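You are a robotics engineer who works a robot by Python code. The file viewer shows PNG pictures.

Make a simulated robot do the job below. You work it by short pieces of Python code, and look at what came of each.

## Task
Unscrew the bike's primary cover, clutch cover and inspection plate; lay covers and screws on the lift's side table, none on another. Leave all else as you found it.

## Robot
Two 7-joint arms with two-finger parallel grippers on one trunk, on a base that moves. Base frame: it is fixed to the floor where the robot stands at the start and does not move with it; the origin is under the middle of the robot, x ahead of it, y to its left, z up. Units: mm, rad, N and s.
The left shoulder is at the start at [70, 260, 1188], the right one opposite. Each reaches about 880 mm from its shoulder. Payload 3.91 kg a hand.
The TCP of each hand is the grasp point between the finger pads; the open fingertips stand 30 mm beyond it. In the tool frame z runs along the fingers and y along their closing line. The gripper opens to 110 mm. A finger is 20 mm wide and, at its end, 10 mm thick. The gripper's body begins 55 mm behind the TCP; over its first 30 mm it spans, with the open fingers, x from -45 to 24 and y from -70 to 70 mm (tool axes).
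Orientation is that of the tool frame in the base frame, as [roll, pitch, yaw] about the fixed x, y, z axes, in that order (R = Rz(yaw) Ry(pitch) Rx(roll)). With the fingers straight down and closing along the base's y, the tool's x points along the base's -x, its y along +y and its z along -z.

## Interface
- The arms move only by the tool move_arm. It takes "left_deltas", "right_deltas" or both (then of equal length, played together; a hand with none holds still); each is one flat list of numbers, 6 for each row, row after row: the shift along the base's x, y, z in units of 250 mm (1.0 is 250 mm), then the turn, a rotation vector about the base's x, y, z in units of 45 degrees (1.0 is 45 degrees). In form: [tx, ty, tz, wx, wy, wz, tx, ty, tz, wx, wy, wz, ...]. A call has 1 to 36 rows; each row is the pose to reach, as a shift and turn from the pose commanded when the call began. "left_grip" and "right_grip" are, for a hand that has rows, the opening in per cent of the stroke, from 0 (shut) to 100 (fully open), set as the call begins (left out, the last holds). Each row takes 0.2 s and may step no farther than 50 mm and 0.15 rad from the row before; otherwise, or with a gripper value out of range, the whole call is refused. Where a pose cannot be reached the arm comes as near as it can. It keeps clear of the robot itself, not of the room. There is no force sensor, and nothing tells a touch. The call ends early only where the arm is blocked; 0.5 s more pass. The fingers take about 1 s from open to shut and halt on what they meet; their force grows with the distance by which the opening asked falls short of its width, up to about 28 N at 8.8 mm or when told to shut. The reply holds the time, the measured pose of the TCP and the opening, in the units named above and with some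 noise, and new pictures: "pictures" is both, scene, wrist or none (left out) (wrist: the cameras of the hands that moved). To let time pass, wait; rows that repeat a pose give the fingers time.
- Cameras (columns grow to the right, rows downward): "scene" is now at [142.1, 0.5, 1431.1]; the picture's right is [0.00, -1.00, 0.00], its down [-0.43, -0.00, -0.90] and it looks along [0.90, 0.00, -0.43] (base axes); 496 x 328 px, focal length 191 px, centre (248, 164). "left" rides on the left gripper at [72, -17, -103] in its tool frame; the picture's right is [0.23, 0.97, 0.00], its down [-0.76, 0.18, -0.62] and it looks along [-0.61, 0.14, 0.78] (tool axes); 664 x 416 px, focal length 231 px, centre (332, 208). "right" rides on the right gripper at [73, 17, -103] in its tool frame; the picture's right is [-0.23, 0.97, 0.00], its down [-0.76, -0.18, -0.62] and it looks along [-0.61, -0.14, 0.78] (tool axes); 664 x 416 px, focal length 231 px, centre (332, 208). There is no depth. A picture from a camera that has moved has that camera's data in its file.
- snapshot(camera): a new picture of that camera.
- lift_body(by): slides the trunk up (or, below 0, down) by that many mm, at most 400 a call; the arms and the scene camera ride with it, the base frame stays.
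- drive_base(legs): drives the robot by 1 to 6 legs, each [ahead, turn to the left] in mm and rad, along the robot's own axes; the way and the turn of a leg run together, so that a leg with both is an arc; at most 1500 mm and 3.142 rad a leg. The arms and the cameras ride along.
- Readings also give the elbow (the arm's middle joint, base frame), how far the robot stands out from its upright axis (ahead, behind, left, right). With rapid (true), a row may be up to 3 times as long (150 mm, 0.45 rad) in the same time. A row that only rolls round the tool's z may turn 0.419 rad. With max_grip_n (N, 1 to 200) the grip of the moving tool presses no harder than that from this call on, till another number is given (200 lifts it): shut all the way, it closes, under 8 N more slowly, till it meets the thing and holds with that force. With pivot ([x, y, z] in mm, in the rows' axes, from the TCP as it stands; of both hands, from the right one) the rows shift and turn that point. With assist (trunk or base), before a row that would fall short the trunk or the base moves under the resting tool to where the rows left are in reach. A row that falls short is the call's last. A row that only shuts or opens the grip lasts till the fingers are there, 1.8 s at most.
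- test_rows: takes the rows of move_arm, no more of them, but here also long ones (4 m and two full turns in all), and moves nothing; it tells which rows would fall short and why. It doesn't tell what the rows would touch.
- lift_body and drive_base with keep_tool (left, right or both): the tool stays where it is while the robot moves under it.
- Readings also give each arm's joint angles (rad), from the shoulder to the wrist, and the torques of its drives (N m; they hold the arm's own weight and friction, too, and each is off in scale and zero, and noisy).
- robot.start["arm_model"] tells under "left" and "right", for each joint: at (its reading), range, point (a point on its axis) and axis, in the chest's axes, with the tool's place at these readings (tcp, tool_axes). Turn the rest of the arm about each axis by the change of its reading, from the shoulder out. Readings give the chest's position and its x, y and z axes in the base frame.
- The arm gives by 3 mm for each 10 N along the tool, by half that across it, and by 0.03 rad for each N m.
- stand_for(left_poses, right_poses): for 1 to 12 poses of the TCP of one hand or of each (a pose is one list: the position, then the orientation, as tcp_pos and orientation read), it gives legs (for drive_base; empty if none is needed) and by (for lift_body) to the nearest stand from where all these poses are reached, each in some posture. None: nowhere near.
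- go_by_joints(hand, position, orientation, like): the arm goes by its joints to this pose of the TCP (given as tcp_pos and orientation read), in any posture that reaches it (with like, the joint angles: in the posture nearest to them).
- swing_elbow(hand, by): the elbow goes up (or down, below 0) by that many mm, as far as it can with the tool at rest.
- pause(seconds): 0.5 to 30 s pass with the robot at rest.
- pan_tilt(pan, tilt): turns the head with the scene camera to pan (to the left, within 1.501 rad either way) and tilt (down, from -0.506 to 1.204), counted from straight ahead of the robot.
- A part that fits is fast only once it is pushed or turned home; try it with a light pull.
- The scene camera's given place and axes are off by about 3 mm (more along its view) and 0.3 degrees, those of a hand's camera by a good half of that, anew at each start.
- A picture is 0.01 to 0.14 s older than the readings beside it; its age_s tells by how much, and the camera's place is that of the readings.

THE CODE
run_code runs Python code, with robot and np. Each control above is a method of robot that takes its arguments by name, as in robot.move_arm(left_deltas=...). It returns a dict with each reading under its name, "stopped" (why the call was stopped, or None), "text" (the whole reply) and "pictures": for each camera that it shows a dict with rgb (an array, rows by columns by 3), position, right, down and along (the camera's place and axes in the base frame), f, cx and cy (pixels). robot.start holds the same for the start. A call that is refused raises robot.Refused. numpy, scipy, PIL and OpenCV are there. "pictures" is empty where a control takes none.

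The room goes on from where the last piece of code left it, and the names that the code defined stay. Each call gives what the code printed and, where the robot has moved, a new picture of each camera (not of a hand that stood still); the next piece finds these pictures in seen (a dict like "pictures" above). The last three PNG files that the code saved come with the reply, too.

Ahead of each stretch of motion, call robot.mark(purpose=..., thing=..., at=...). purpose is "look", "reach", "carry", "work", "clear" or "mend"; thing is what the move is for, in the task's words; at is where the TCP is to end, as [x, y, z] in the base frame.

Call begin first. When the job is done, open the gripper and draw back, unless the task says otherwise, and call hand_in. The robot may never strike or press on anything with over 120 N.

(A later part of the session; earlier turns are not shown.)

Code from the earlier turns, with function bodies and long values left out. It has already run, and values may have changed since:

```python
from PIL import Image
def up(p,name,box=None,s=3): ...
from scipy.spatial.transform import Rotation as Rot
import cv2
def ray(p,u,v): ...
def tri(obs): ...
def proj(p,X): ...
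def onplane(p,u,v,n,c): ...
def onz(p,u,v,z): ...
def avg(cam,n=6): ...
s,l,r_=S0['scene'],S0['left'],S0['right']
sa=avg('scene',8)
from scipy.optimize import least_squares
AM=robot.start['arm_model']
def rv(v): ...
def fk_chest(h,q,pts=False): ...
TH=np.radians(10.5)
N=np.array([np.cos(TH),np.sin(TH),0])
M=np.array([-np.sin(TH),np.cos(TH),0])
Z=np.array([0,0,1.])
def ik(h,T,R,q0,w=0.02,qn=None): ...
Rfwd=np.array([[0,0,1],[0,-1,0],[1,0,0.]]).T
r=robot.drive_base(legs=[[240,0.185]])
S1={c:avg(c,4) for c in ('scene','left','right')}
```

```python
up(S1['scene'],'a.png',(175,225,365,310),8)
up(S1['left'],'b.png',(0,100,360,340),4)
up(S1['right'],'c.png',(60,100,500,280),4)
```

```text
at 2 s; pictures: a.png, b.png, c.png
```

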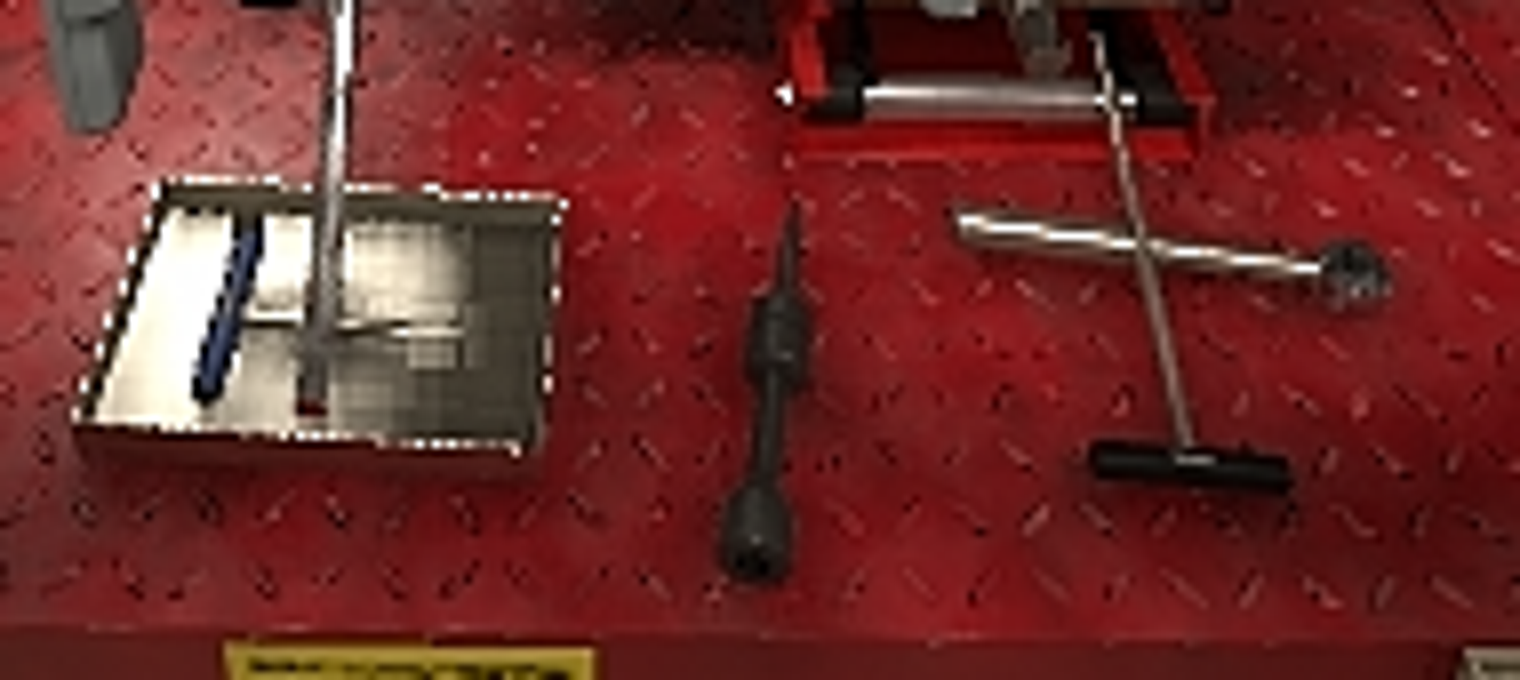

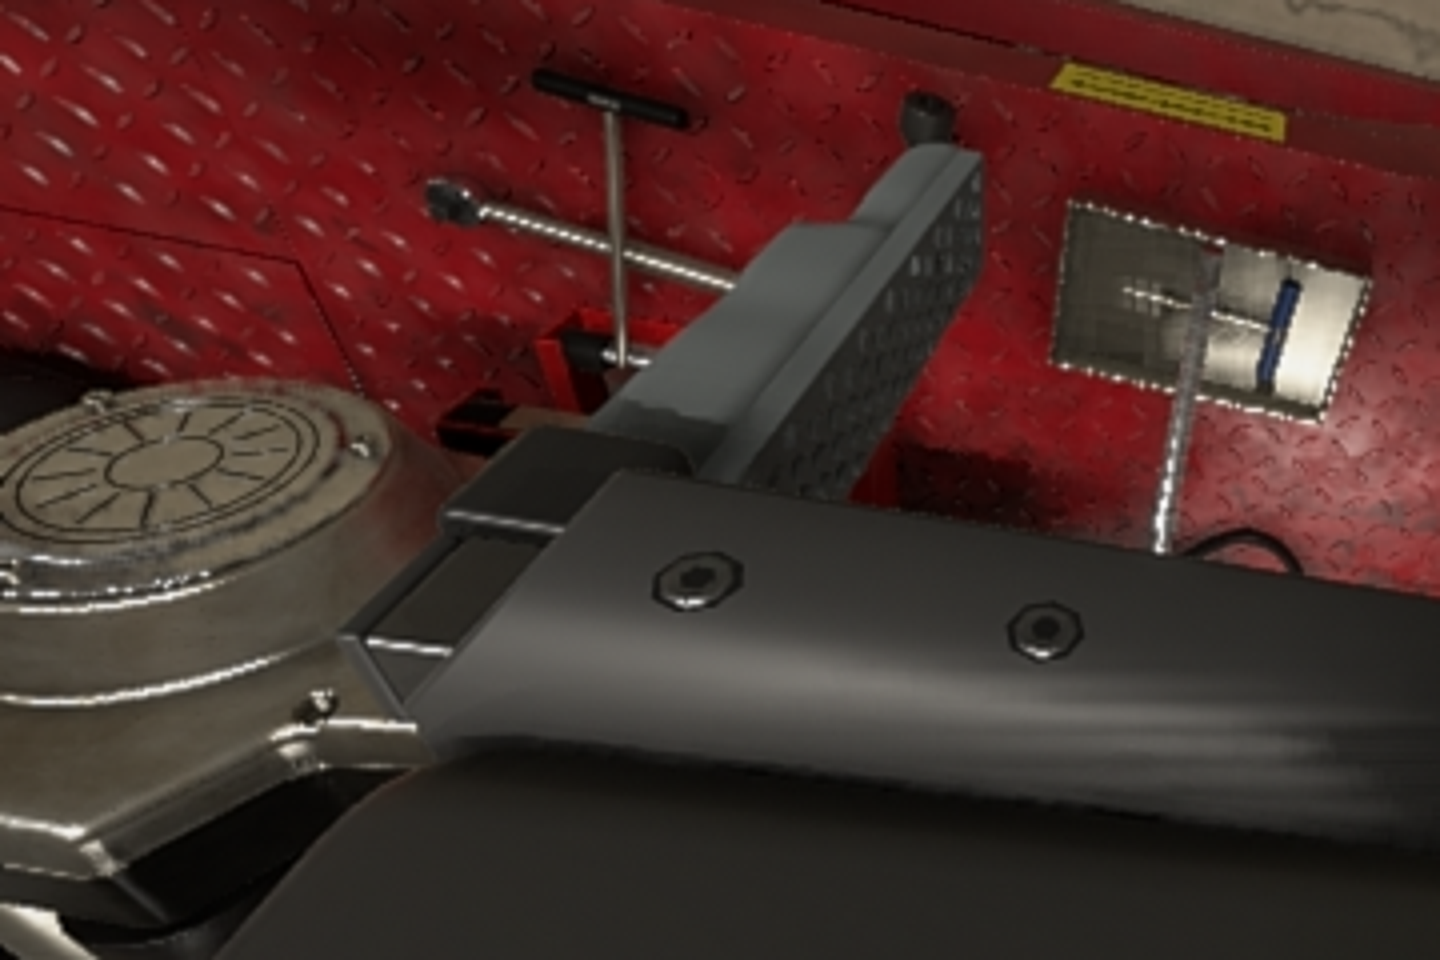

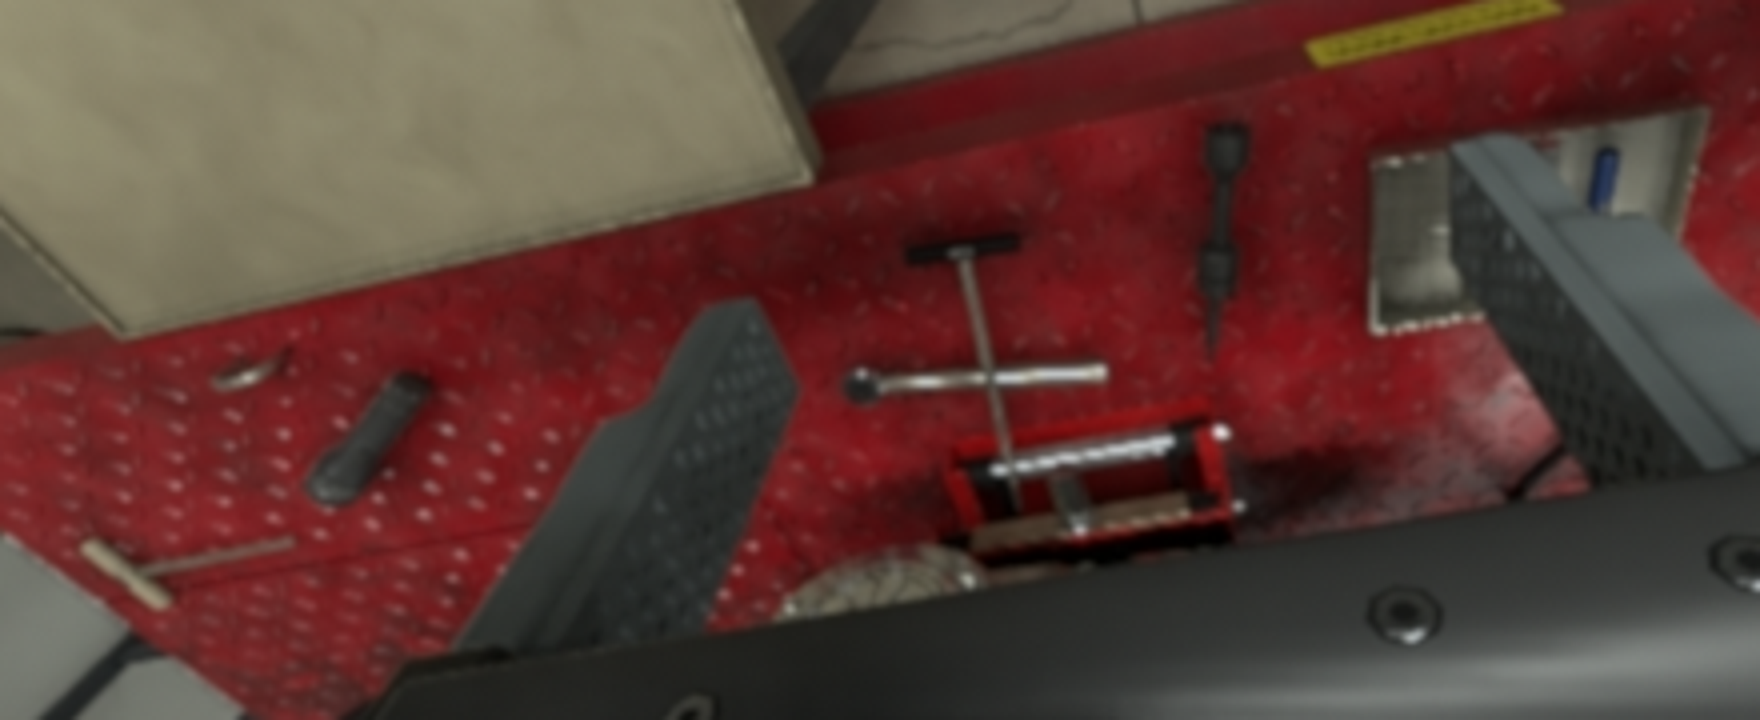

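```python
up(S1['scene'],'a.png',(220,160,380,235),9)
def W(X): 
    X=np.asarray(X,float); return np.stack([X@N,X@M,X[...,2]],-1)
def B(w): 
    w=np.asarray(w,float); return w[...,0:1]*N+w[...,1:2]*M+w[...,2:3]*Z
s1,l1,r1=S1['scene'],S1['left'],S1['right']
def T_(nm,obs):
    X,e=tri(obs);print(nm,W(X).round(1),[tuple(x) for x in np.array(e).tolist()]);return X
T_('clutch centre',[(s1,1035/3,614/3),(l1,166/4,100+462/4)])
T_('black T L',[(s1,175+1090/8,225+458/8),(l1,690/4,100+118/4),(r1,60+1020/4,100+241/4)])
T_('black T R',[(s1,175+1290/8,225+474/8),(l1,533/4,100+78/4),(r1,60+906/4,100+256/4)])
T_('black T tip',[(s1,175+1097/8,225+35/8),(r1,60+1017/4,100+510/4)])
T_('ratchet head',[(s1,175+1352/8,225+270/8),(l1,452/4,100+200/4),(r1,60+862/4,100+384/4)])
T_('blue near',[(s1,175+205/8,225+400/8),(l1,1293/4,100+280/4),(r1,60+1608/4,100+150/4)])
T_('blue far',[(s1,175+250/8,225+215/8),(l1,1265/4,100+390/4)])
T_('blue tip',[(s1,175+465/8,225+332/8),(l1,1125/4,100+290/4)])
T_('stand foot',[(s1,175+312/8,225+400/8),(l1,1213/4,100+255/4)])
T_('drv tip',[(s1,175+795/8,225+200/8),(r1,60+1213/4,100+360/4)])
T_('drv end',[(s1,175+755/8,225+565/8),(r1,60+1227/4,100+128/4),(l1,928/4,100+100/4)])
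T_('table c',[(s1,1070/3,922/3),(r1,60+815/4,100+183/4),(l1,212/2,168/2)])
```

```text
clutch centre [ 933.2 -358.5 1002.6] [(0.0, 0.5), (-0.5, 0.9)]
black T L [ 836.7 -249.4  717.1] [(-0.6, -0.2), (-0.2, -0.6), (-0.4, 0.4)]
black T R [ 824.5 -335.3  729.2] [(-0.8, -0.6), (0.0, -1.4), (-0.6, 0.6)]
black T tip [1067.4 -313.6  757.6] [(-0.4, -0.4), (-0.6, -0.4)]
ratchet head [ 924.9 -407.   737.2] [(-0.4, -0.4), (0.1, -1.2), (-0.2, 0.7)]
blue near [853.1 172.9 729.9] [(-0.9, -0.7), (-0.3, -0.9), (-0.9, 0.3)]
blue far [982.4 177.5 698.1] [(0.1, -0.2), (0.2, -0.2)]
blue tip [915.2  50.1 693.8] [(0.1, -0.3), (0.2, -0.3)]
stand foot [838.5 113.5 749.2] [(0.1, -0.2), (0.1, -0.1)]
drv tip [ 943.9 -120.9  761.5] [(-0.3, -0.4), (-0.4, -0.4)]
drv end [776.7 -85.6 736.4] [(-0.7, -0.5), (-0.6, 0.5), (-0.1, -0.9)]
table c [ 754.9 -380.7  720. ] [(0.0, -1.3), (-0.3, -0.5), (1.0, -0.5)]
at 2 s; pictures: a.png
```

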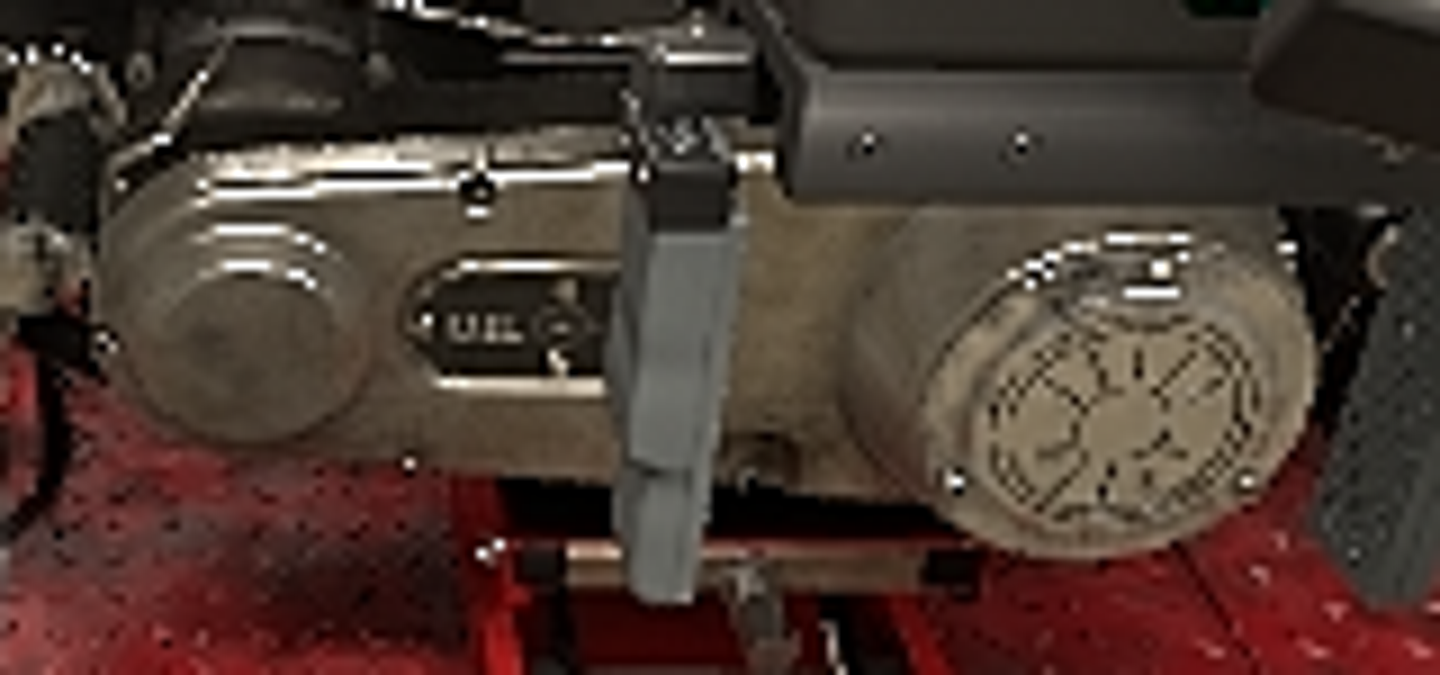

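```python
ps=[robot.snapshot(camera='left')['pictures']['left'] for i in range(6)]
for p in ps: print(p['position'],p['along'],p['age_s'])
print(np.abs(ps[0]['rgb'].astype(float)-ps[1]['rgb']).mean())
RW=np.stack([N,M,Z],1)   # W->base
last=r
def pose(h,r=None):
    r=r or last
    return np.array(r[h+'_tcp_pos'],float),Rot.from_euler('xyz',r[h+'_orientation']).as_matrix()
CMD={h:pose(h) for h in ('left','right')}
def RWtool(z,x):
    z=np.array(z,float);z/=np.linalg.norm(z);x=np.array(x,float);x-=z*(x@z);x/=np.linalg.norm(x)
    return RW@np.stack([x,np.cross(z,x),z],1)
def path(p0,R0,wps,step=45,ang=0.135,nmin=1):
    out=[]
    for p,R in wps:
        d=p-p0;w=Rot.from_matrix(R@R0.T).as_rotvec()
        n=max(nmin,int(np.ceil(max(np.linalg.norm(d)/step,np.linalg.norm(w)/ang)-1e-9)))
        for i in range(1,n+1): out.append((p0+d*i/n,rv(w*i/n)@R0))
        p0,R0=p,R
    return out
def rows(h,ps):
    p0,R0=CMD[h];o=[]
    for p,R in ps: o+=list((p-p0)/250)+list(Rot.from_matrix(R@R0.T).as_rotvec()/(np.pi/4))
    return [float(x) for x in o]
def test(h,ps):
    t=robot.test_rows(**{h+'_deltas':rows(h,ps)});return t['text']
a=np.radians(25)
Rl=RWtool([np.cos(a),0,-np.sin(a)],[0,0,-1])
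P=path(*CMD['left'],[(B([790,-110,1021]),Rl)])
print(len(P),test('left',P))
```

```text
[ 487.   210.2 1342.8] [ 0.5676  0.2566 -0.7824] 0.018
[ 487.   210.2 1342.8] [ 0.5676  0.2566 -0.7824] 0.018
[ 487.   210.2 1342.8] [ 0.5676  0.2566 -0.7824] 0.018
[ 487.   210.2 1342.8] [ 0.5676  0.2566 -0.7824] 0.018
[ 487.   210.2 1342.8] [ 0.5676  0.2566 -0.7824] 0.018
[ 487.   210.2 1342.8] [ 0.5676  0.2566 -0.7824] 0.018
8.027089125733704
9 left hand would fall short: row 7, 8, 9 (row 7: the arm would meet the other arm; short by 43.0 mm and 0.122 rad; another posture of the arm reaches the last pose; with assist the robot looks for a place from which the rows are in reach)
at 2 s; pictures: scene
```

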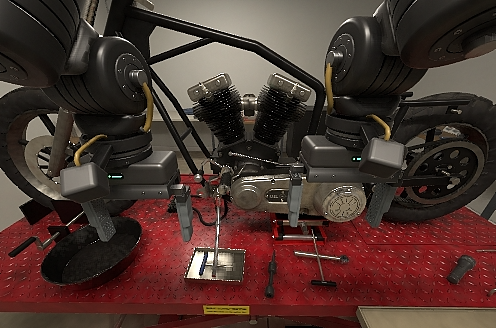

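```python
def resample(ps,n):
    return ps+[ps[-1]]*(n-len(ps))
def test2(Pl,Pr):
    n=max(len(Pl),len(Pr))
    return robot.test_rows(left_deltas=rows('left',resample(Pl,n)),right_deltas=rows('right',resample(Pr,n)))['text']
def show(r):
    s='t=%.1f stopped=%s'%(r['time'],r['stopped'])
    for h in ('left','right'):
        p,R=pose(h,r);e=W(p)-W(CMD[h][0]);er=Rot.from_matrix(R@CMD[h][1].T).as_rotvec()
        s+='\n %s W=%s err=%s rot=%s grip=%.1f q=%s'%(h,W(p).round(1),e.round(1),W(er).round(3),r[h+'_gripper_width'],np.round(r[h+'_joint angles'],2))
    print(s)
def go(L=None,R=None,lg=None,rg=None,quiet=False,**kw):
    global last
    n=max(len(L or []),len(R or []))
    if L: L=resample(L,n)
    if R: R=resample(R,n)
    for i in range(0,n,36):
        a={}
        if L:
            a['left_deltas']=rows('left',L[i:i+36])
            if lg is not None: a['left_grip']=float(lg)
        if R:
            a['right_deltas']=rows('right',R[i:i+36])
            if rg is not None: a['right_grip']=float(rg)
        r=robot.move_arm(**a,**kw);last=r
        if L: CMD['left']=L[i:i+36][-1]
        if R: CMD['right']=R[i:i+36][-1]
        extra=[x for x in r['text'].split('\n') if not any(x.startswith(k) for k in ('time','left_','right_','trunk','robot x','stands','chest','head'))]
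        if extra: print('TEXT:',extra)
        if r['stopped']:
            print('STOPPED',r['stopped']);break
    if not quiet: show(r)
    return r
Rr=RWtool([0,0,-1],[-1,0,0])
Pr=path(*CMD['right'],[(B([680,-470,1170]),Rr)])
Pl=path(*CMD['left'],[(B([790,-110,1021]),Rl)],nmin=11)
print(len(Pl),len(Pr),test2(Pl,Pr))
```

```text
11 8 left hand would fall short: row 10, 11 (row 10: the arm would meet the robot's body; short by 23.0 mm and 0.07 rad; another posture of the arm reaches the last pose; with assist the robot looks for a place from which the rows are in reach)
right hand would fall short: row 2, 3, 4, 5, 6, 7, 8, 9, 10, 11 (row 2: joint 1, 7 at its end (1 is at the shoulder); short by 31.0 mm and 0.0 rad; another posture of the arm reaches the last pose; with assist the robot looks for a place from which the rows are in reach)
at 2 s; pictures: scene
```

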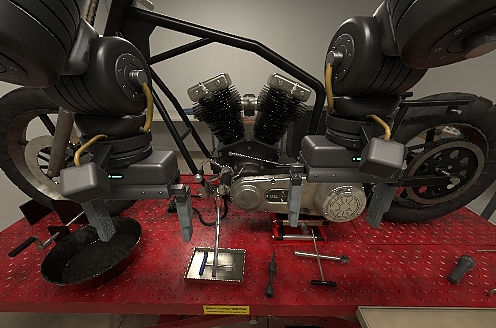

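```python
def chest(r=None):
    r=r or last
    return np.array(r['chest position'],float),np.array(r['chest axes'],float).T
def ikb(h,p,R,q0,w=0.02,qn=None,ch=None):
    c,C=ch or chest()
    return ik(h,C.T@(p-c),C.T@R,np.array(q0,float),w,None if qn is None else np.array(qn,float))
def fkb(h,q,ch=None):
    c,C=ch or chest();T,R,P,A=fk_chest(h,q,True)
    return c+C@T,C@R,c+P@C.T
def sols(h,p,R,ch=None,n=14,seed=0):
    lo,hi=np.array(AM[h]['range']).T;rng=np.random.default_rng(seed);out=[]
    for i in range(n):
        q0=np.array([rng.uniform(0,2),rng.uniform(0.1,1.2),rng.uniform(-1.6,0.6),1.8,0,0,rng.uniform(-2.8,2.8)])
        q,e,er=ikb(h,p,R,q0,w=0.01,ch=ch)
        if e<1 and er<0.01: out.append((np.min(np.minimum(q-lo,hi-q)),q,W(fkb(h,q,ch)[2][3])))
    out.sort(key=lambda t:-t[0]);return out
def psols(h,p,R,k=5,**kw):
    for m,q,e in sols(h,p,R,**kw)[:k]: print('  ',h,round(m,2),q.round(2),e.round())
def dirW(yaw,pitch):
    y,p=np.radians([yaw,pitch]);return np.array([np.cos(p)*np.cos(y),np.cos(p)*np.sin(y),-np.sin(p)])
print(W(chest()[0]))
for yaw in (0,-20):
    Rl=RWtool(dirW(yaw,25),[0,0,-1]);print(yaw);psols('left',B([800,-80,1021]),Rl)
print('right down');psols('right',B([680,-470,1100]),Rr)
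print('right fwd');psols('right',B([700,-420,1050]),RWtool(dirW(10,25),[0,0,-1]))
```

```text
[ 235.04484546  -21.90024251 1188.6       ]
0
   left 0.18 [ 1.14  0.03 -1.43  1.86  0.06 -1.82  1.36] [ 650.  223. 1036.]
   left 0.18 [ 1.15  0.03 -1.43  1.86  0.07 -1.82  1.36] [ 650.  224. 1037.]
   left 0.18 [ 1.08  0.02 -1.31  1.86 -0.16 -1.83  1.47] [ 641.  219. 1019.]
   left 0.18 [ 1.18  0.03 -1.49  1.86  0.19 -1.83  1.3 ] [ 654.  224. 1046.]
   left 0.18 [ 1.18  0.03 -1.5   1.86  0.21 -1.83  1.29] [ 655.  224. 1048.]
-20
   left 0.51 [ 0.91  0.12 -1.17  1.98  0.11 -1.5   0.88] [609. 257. 965.]
   left 0.51 [ 0.94  0.11 -1.27  1.97  0.46 -1.5   0.63] [614. 254. 971.]
   left 0.51 [ 0.94  0.11 -1.29  1.97  0.52 -1.5   0.59] [614. 253. 973.]
   left 0.51 [ 0.89  0.11 -1.08  1.98 -0.16 -1.5   1.07] [606. 254. 961.]
   left 0.5 [ 0.95  0.1  -1.32  1.96  0.61 -1.5   0.52] [616. 251. 975.]
right down
   right 0.19 [-0.41  2.38  0.32  1.95 -1.06  0.58  2.42] [ 448. -535. 1433.]
   right 0.03 [-0.36  2.54  0.07  1.97 -0.75  0.63  2.49] [ 448. -492. 1471.]
   right 0.0 [ 2.06 -0.21  1.61  1.91  1.47  0.48  3.  ] [ 639. -231. 1366.]
   right 0.0 [-0.36  2.57  0.04  1.97 -0.71  0.64  2.5 ] [ 449. -485. 1476.]
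right fwd
   right 0.02 [-0.1   1.88 -0.42  2.49  0.16 -0.67  1.67] [ 348. -645. 1288.]
   right 0.02 [ 0.6   1.67 -0.82  2.49 -0.27 -0.66  1.77] [ 319. -660. 1213.]
   right 0.02 [ 0.62  1.67 -0.83  2.49 -0.27 -0.66  1.77] [ 319. -660. 1212.]
   right 0.02 [ 0.81  1.65 -0.99  2.49 -0.31 -0.66  1.78] [ 318. -661. 1205.]
   right 0.02 [ 0.88  1.65 -1.06  2.49 -0.32 -0.66  1.78] [ 318. -661. 1203.]
at 2 s; pictures: none, as the robot has not moved
```

```python
Rl=RWtool(dirW(-20,25),[0,0,-1])
Pl=path(*CMD['left'],[(B([810,-70,1021]),Rl)],nmin=11)
print(test('left',Pl))
for pos,yaw,pit,x in (([800,-480,1100],10,45,[0,0,-1]),([780,-480,1120],20,50,[0,0,-1]),([760,-450,1150],30,60,[0,0,-1]),([760,-450,1150],0,90,[0,1,0]),([760,-450,1150],0,90,[0,-1,0])):
    Rr=RWtool(dirW(yaw,pit),x)
    Pr=path(*CMD['right'],[(B(pos),Rr)],nmin=11)
    print(pos,yaw,pit,x,len(Pr),test('right',Pr)); psols('right',B(pos),Rr,k=3)
```

```text
every row is in reach
[800, -480, 1100] 10 45 [0, 0, -1] 11 right hand would fall short: row 2, 3, 4, 5, 6, 7, 8, 9, 10, 11 (row 2: joint 1, 7 at its end (1 is at the shoulder); short by 11.0 mm and 0.017 rad; another posture of the arm reaches the last pose; with assist the robot looks for a place from which the rows are in reach)
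   right 0.5 [-0.39  2.07  0.29  2.   -0.56 -0.07  2.16] [ 410. -609. 1352.]
   right 0.38 [-0.35  2.19  0.1   2.   -0.38 -0.05  2.21] [ 415. -587. 1386.]
   right 0.23 [ 1.62  1.31 -1.22  1.95 -1.23 -0.2   2.01] [ 436. -638. 1206.]
[780, -480, 1120] 20 50 [0, 0, -1] 11 right hand would fall short: row 2, 3, 4, 5, 6, 7, 8, 9, 10, 11 (row 2: joint 1, 7 at its end (1 is at the shoulder); short by 22.0 mm and 0.035 rad; another posture of the arm reaches the last pose; with assist the robot looks for a place from which the rows are in reach)
   right 0.49 [-0.3   2.08  0.26  1.95 -0.62  0.18  2.01] [ 394. -608. 1362.]
   right 0.48 [-0.3   2.08  0.25  1.95 -0.62  0.18  2.02] [ 394. -607. 1363.]
   right 0.37 [-0.26  2.19  0.08  1.95 -0.43  0.2   2.06] [ 396. -587. 1396.]
[760, -450, 1150] 30 60 [0, 0, -1] 11 right hand would fall short: row 2, 3, 4, 5, 6, 7, 8, 9, 10, 11 (row 2: joint 1, 7 at its end (1 is at the shoulder); short by 23.0 mm and 0.052 rad; another posture of the arm reaches the last pose; with assist the robot looks for a place from which the rows are in reach)
   right 0.34 [-0.29  2.23  0.3   1.91 -0.7   0.43  1.96] [ 407. -575. 1408.]
   right 0.21 [-0.25  2.35  0.1   1.92 -0.47  0.46  2.02] [ 405. -547. 1442.]
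   right 0.0 [ 2.31 -0.04  1.88  1.83  1.47  0.24  2.53] [ 593. -292. 1438.]
[760, -450, 1150] 0 90 [0, 1, 0] 12 every row is in reach
   right 0.0 [ 2.44  0.71 -2.37  1.52 -1.47  0.62 -2.55] [ 521. -509. 1404.]
   right 0.0 [ 2.44  0.71 -2.37  1.52 -1.47  0.62 -2.55] [ 521. -509. 1404.]
   right 0.0 [ 2.2  -0.16  1.82  1.52  1.47  0.62 -1.31] [ 618. -249. 1405.]
[760, -450, 1150] 0 90 [0, -1, 0] 12 right hand would fall short: row 1, 2, 3, 4, 5, 6, 7, 8, 9, 10, 11, 12 (row 1: joint 1, 7 at its end (1 is at the shoulder); short by 8.0 mm and 0.035 rad; another posture of the arm reaches the last pose; with assist the robot looks for a place from which the rows are in reach)
   right 0.02 [-0.58  2.55  0.45  1.59 -1.15  0.76  0.71] [ 507. -480. 1443.]
   right 0.0 [-0.56  2.57  0.41  1.59 -1.1   0.78  0.73] [ 506. -475. 1448.]
   right 0.0 [-0.56  2.57  0.41  1.59 -1.1   0.78  0.73] [ 506. -475. 1448.]
at 2 s; pictures: scene
```

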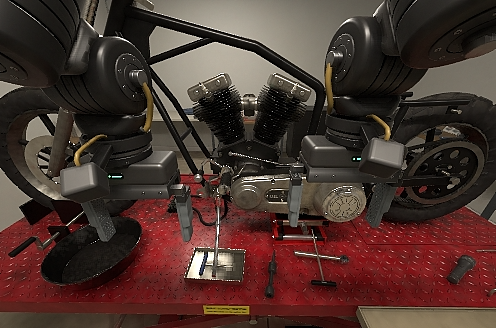

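```python
robot.mark(purpose='look',thing='screws of the primary cover, clutch cover and inspection plate',at=B([810,-70,1021]).tolist())
r=go(L=Pl)
L2=avg('left',8); S2=avg('scene',6)
up(L2,'a.png',None,2)
up(L2,'b.png',(100,20,500,280),4)
```

```text
TEXT: ["left joints allow a turn about the tool's z of: [0.175, -6.283]"]
t=5.2 stopped=None
 left W=[ 812.   -68.2 1019.4] err=[ 2.   1.8 -1.6] rot=[0.004 0.003 0.001] grip=110.1 q=[ 1.99 -0.13 -2.16  1.93 -0.96 -0.95 -3.01]
 right W=[ 603.  -143.3 1256. ] err=[ 1.4 -0.6  1.6] rot=[-0.    -0.     0.002] grip=109.9 q=[ 2.65  0.35 -1.83  2.01 -1.22  0.97 -3.  ]
at 5 s; pictures: scene, left, a.png, b.png
```

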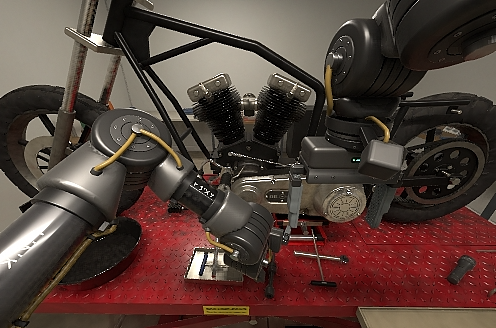

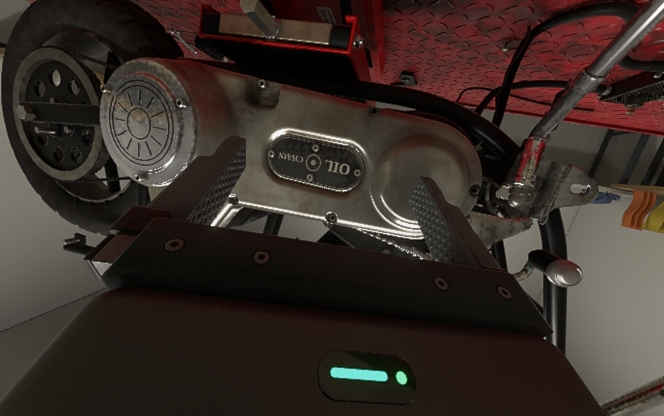

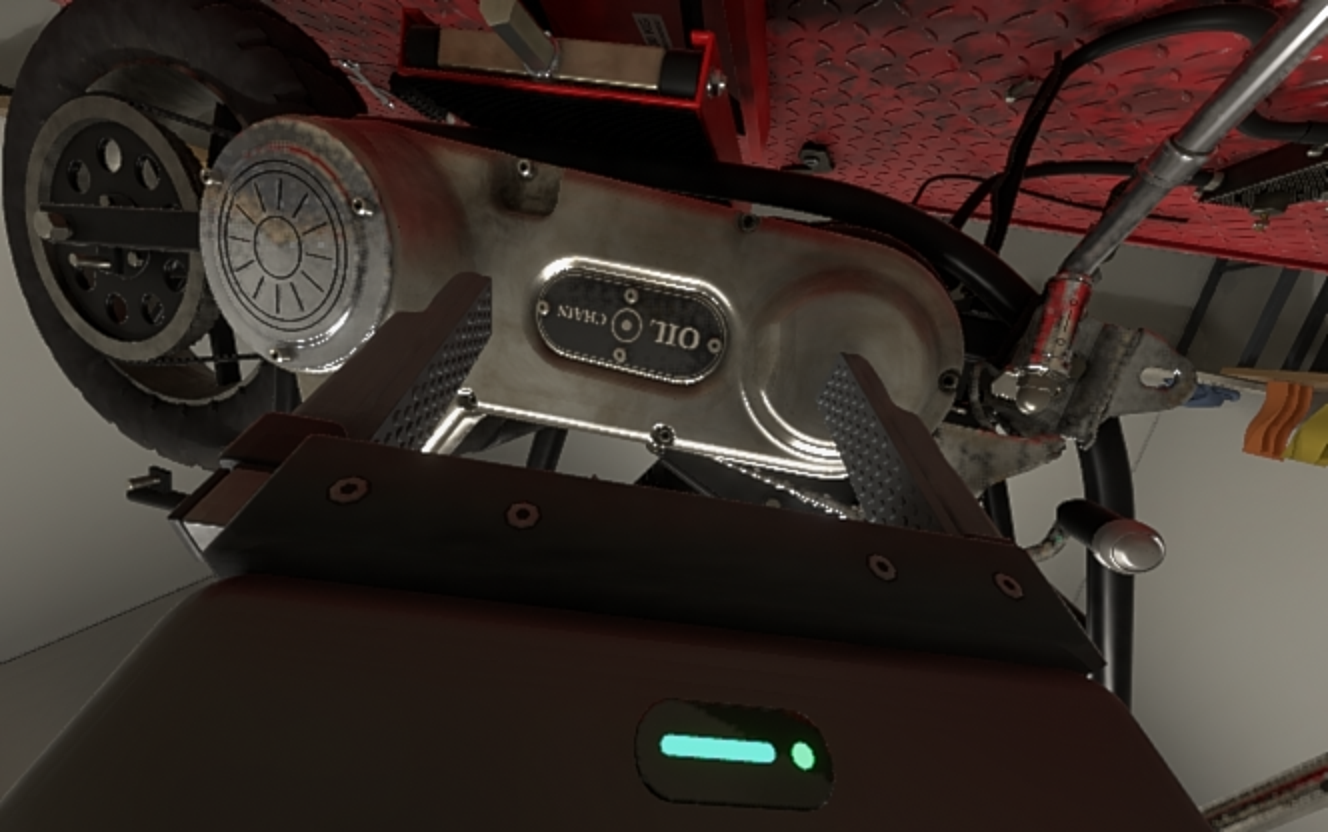

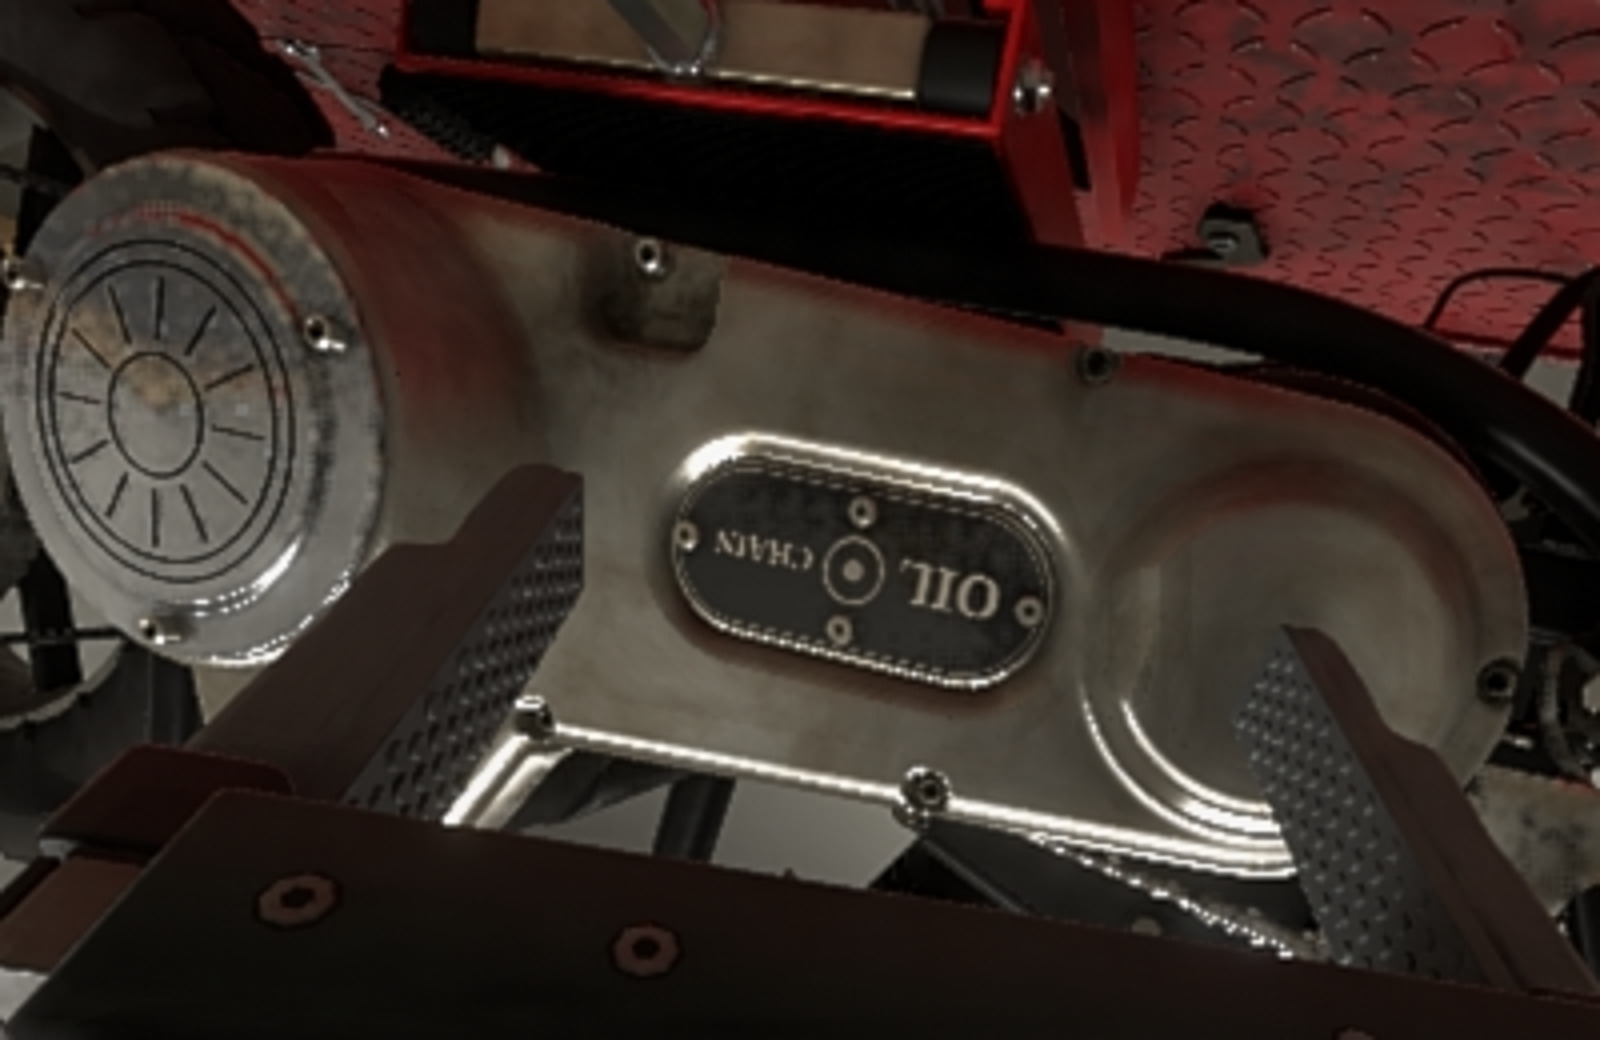

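```python
for h in ('left','right'):
    p,R,_=fkb(h,last[h+'_joint angles']);print(h,(p-pose(h)[0]).round(1),Rot.from_matrix(R@pose(h)[1].T).as_rotvec().round(4))
L2=avg('left',24)
def tiles(p,uvs,name,half=12,s=14,cols=4,gam=0.75,marks=None):
    img=np.asarray(p['rgb'],np.float32);T=[]
    for k,(u,v) in enumerate(uvs):
        n=2*half*s
        A=np.array([[1/s,0,u-half+0.5/s-0.5],[0,1/s,v-half+0.5/s-0.5]])
        t=cv2.warpAffine(img,A,(n,n),flags=cv2.INTER_CUBIC|cv2.WARP_INVERSE_MAP)
        t=(255*(np.clip(t,0,255)/255)**gam).astype(np.uint8).copy()
        c=n//2
        for a,b in (((c,0),(c,14)),((c,n-14),(c,n)),((0,c),(14,c)),((n-14,c),(n,c))): cv2.line(t,a,b,(0,255,0),1)
        cv2.circle(t,(c,c),1,(0,255,0),-1)
        cv2.putText(t,'%d %.1f,%.1f'%(k,u,v),(4,16),0,0.5,(255,255,0),1)
        cv2.rectangle(t,(0,0),(n-1,n-1),(255,255,255),1)
        T.append(t)
    while len(T)%cols: T.append(np.zeros_like(T[0]))
    Image.fromarray(np.vstack([np.hstack(T[i:i+cols]) for i in range(0,len(T),cols)])).save(name)
uv=[(100+x/4,20+y/4) for x,y in [(318,330),(10,270),(150,630),(648,255),(1097,365),(1497,680),(928,790),(533,712),(686,535),(862,512),(1030,610),(840,630)]]
tiles(L2,uv,'a.png')
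up(S2['scene'] if 'scene' in S2 else S2,'b.png',(220,160,380,235),9)
```

```text
left [-2.4  0.1  0. ] [ 0.0002  0.0013 -0.0001]
right [-1.3  1.  -1. ] [ 0.0003 -0.0008  0.0006]
at 5 s; pictures: a.png, b.png
```

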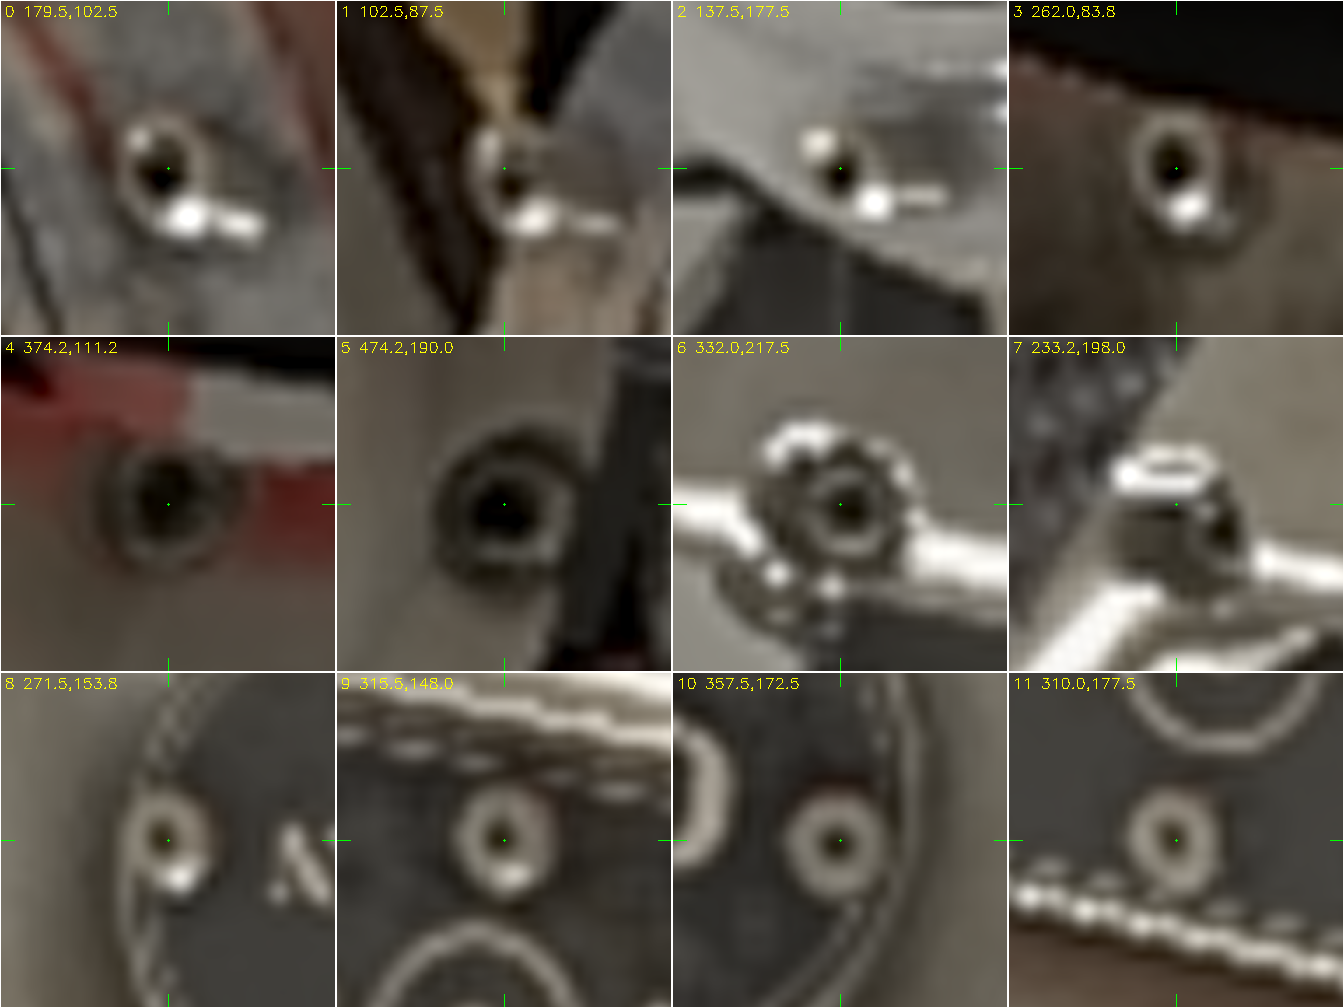

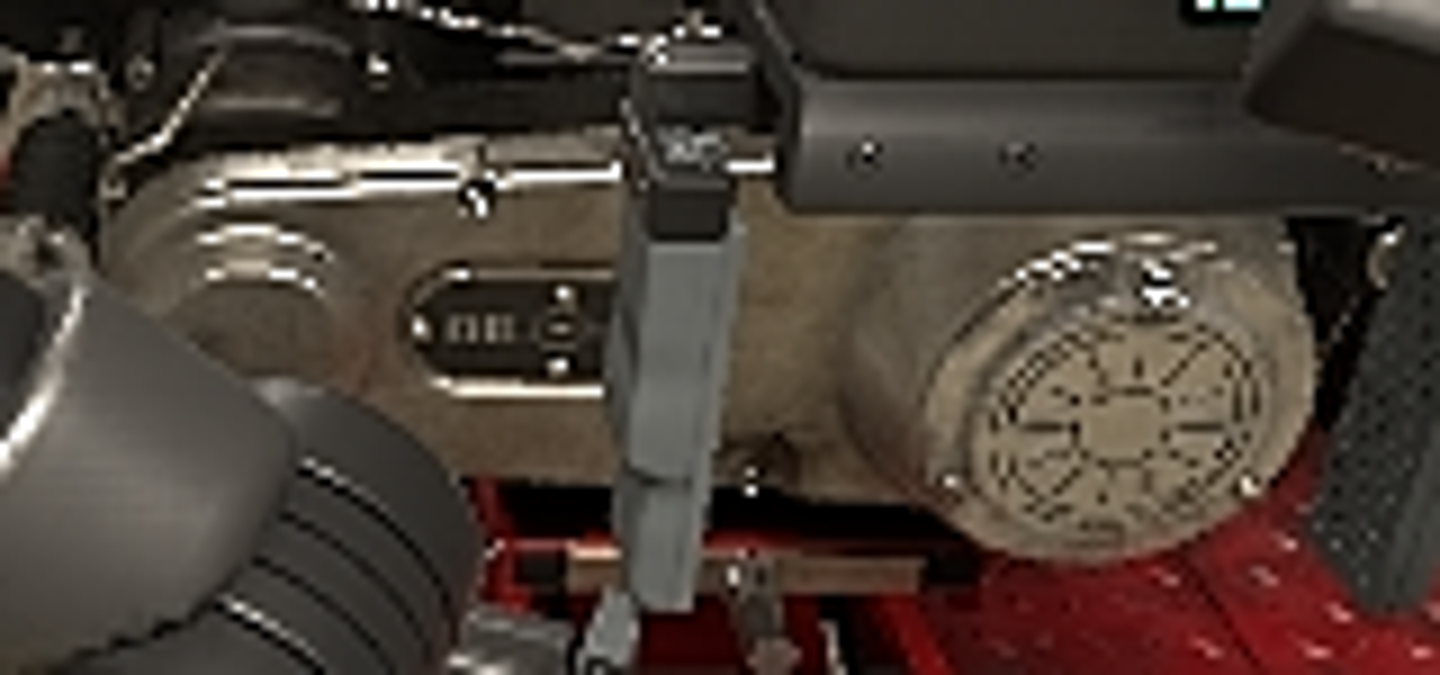

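```python
def sc(x,y): return (S2,220+x/9,160+y/9)
def sc1(x,y): return (s1,220+x/9,160+y/9)
def sz(x,y): return (s,180+x/10,120+y/10)
E={}
E['C1']=T_('C1',[(L2,179.0,102.5),sc(950,484),(l1,90,211.5)])
E['C2']=T_('C2',[(L2,103.0,88.2),sc(1247,486),(l1,24.3,200.5)])
E['C3']=T_('C3',[(L2,137.5,177.8),sc(1155,285),(l1,1,243.7)])
E['P1']=T_('P1 bottom mid',[(L2,261.8,83.3),sc(750,483),sz(785,596)])
E['P2']=T_('P2 bottom front',[(L2,374.2,110.6),sc1(410,463),sz(494,604)])
E['P3']=T_('P3 front',[(L2,474.2,190.3),sc1(103,343),sz(210,515)])
E['P4']=T_('P4 top front',[(L2,332.7,217.5),sc(477,196),sz(527,360)])
E['P5']=T_('P5 top mid',[(L2,236.5,199.5),sz(822,310),(l1,318/4,100+707/4)])
E['I1']=T_('I1',[(L2,271,153.6),sz(733,460)])
E['I2']=T_('I2',[(L2,315.5,148),sc(557,366),sz(610,503)])
E['I3']=T_('I3',[(L2,357.4,172.8),sc(420,326),sz(487,478)])
E['I4']=T_('I4',[(L2,310,177.6),sc(564,293),sz(612,437)])
for n_ in (1000,1010,1020): print(n_,W(onplane(*sz(1047,200),N,n_)).round(), W(onplane(*sz(1177,370),N,n_)).round(), W(onplane(*sz(895,155),N,n_)).round(), W(onplane(*sz(1120,182),N,n_)).round())
print(W(L2['position']))
for k in ('C1','P1','P2','I2','I3'): print(k,'mm/px',((E[k]-L2['position'])@L2['along']/L2['f']).round(2))
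```

```text
C1 [ 921.2 -289.8  976.9] [(2.2, 0.7), (0.1, -0.6), (-0.5, -1.7)]
C2 [ 921.7 -406.   976.4] [(2.0, 0.2), (-0.3, -0.5), (-1.4, -1.5)]
C3 [ 919.2 -346.4 1076.3] [(1.2, -0.0), (-0.2, -1.4), (0.3, -3.2)]
P1 bottom mid [ 978.3 -230.4  926.8] [(-1.8, -2.0), (-0.1, -0.2), (-0.3, -0.2)]
P2 bottom front [970.3 -79.4 940.8] [(-1.5, -0.4), (-0.1, -0.1), (-0.2, 0.0)]
P3 front [ 970.4   50.4 1003.6] [(2.5, -0.0), (0.2, -0.3), (0.3, 0.0)]
P4 top front [ 971.2 -100.7 1074.3] [(-1.4, -0.8), (-0.2, 0.4), (-0.2, -0.4)]
P5 top mid [ 978.9 -245.7 1087.1] [(-0.6, -0.7), (-0.2, -0.6), (0.5, -1.1)]
I1 [ 972.1 -200.  1011.7] [(-1.7, -1.4), (-0.4, -0.3)]
I2 [ 969.7 -139.2  993.9] [(-0.9, -0.7), (-0.1, 0.1), (-0.2, -0.2)]
I3 [ 970.4  -80.7 1012.7] [(-0.1, -0.2), (-0.2, 0.2), (0.1, -0.2)]
I4 [ 969.  -139.6 1030.8] [(-1.3, -0.9), (0.0, 0.2), (-0.4, -0.3)]
1000 [1000. -366. 1126.] [1000. -446. 1028.] [1000. -286. 1154.] [1000. -403. 1133.]
1010 [1010. -370. 1122.] [1010. -451. 1023.] [1010. -289. 1150.] [1010. -408. 1130.]
1020 [1020. -374. 1119.] [1020. -456. 1018.] [1020. -292. 1147.] [1020. -412. 1126.]
[689.68927777 -44.22646419 999.8       ]
C1 mm/px 1.15
P1 mm/px 1.28
P2 mm/px 1.14
I2 mm/px 1.23
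I3 mm/px 1.2
at 5 s; pictures: none, as the robot has not moved
```

```python
up(s1,'a.png',(175,150,255,290),8)
up(L2,'b.png',(440,0,664,310),4)
up(l1,'c.png',(250,135,360,245),10)
```

```text
at 5 s; pictures: a.png, b.png, c.png
```

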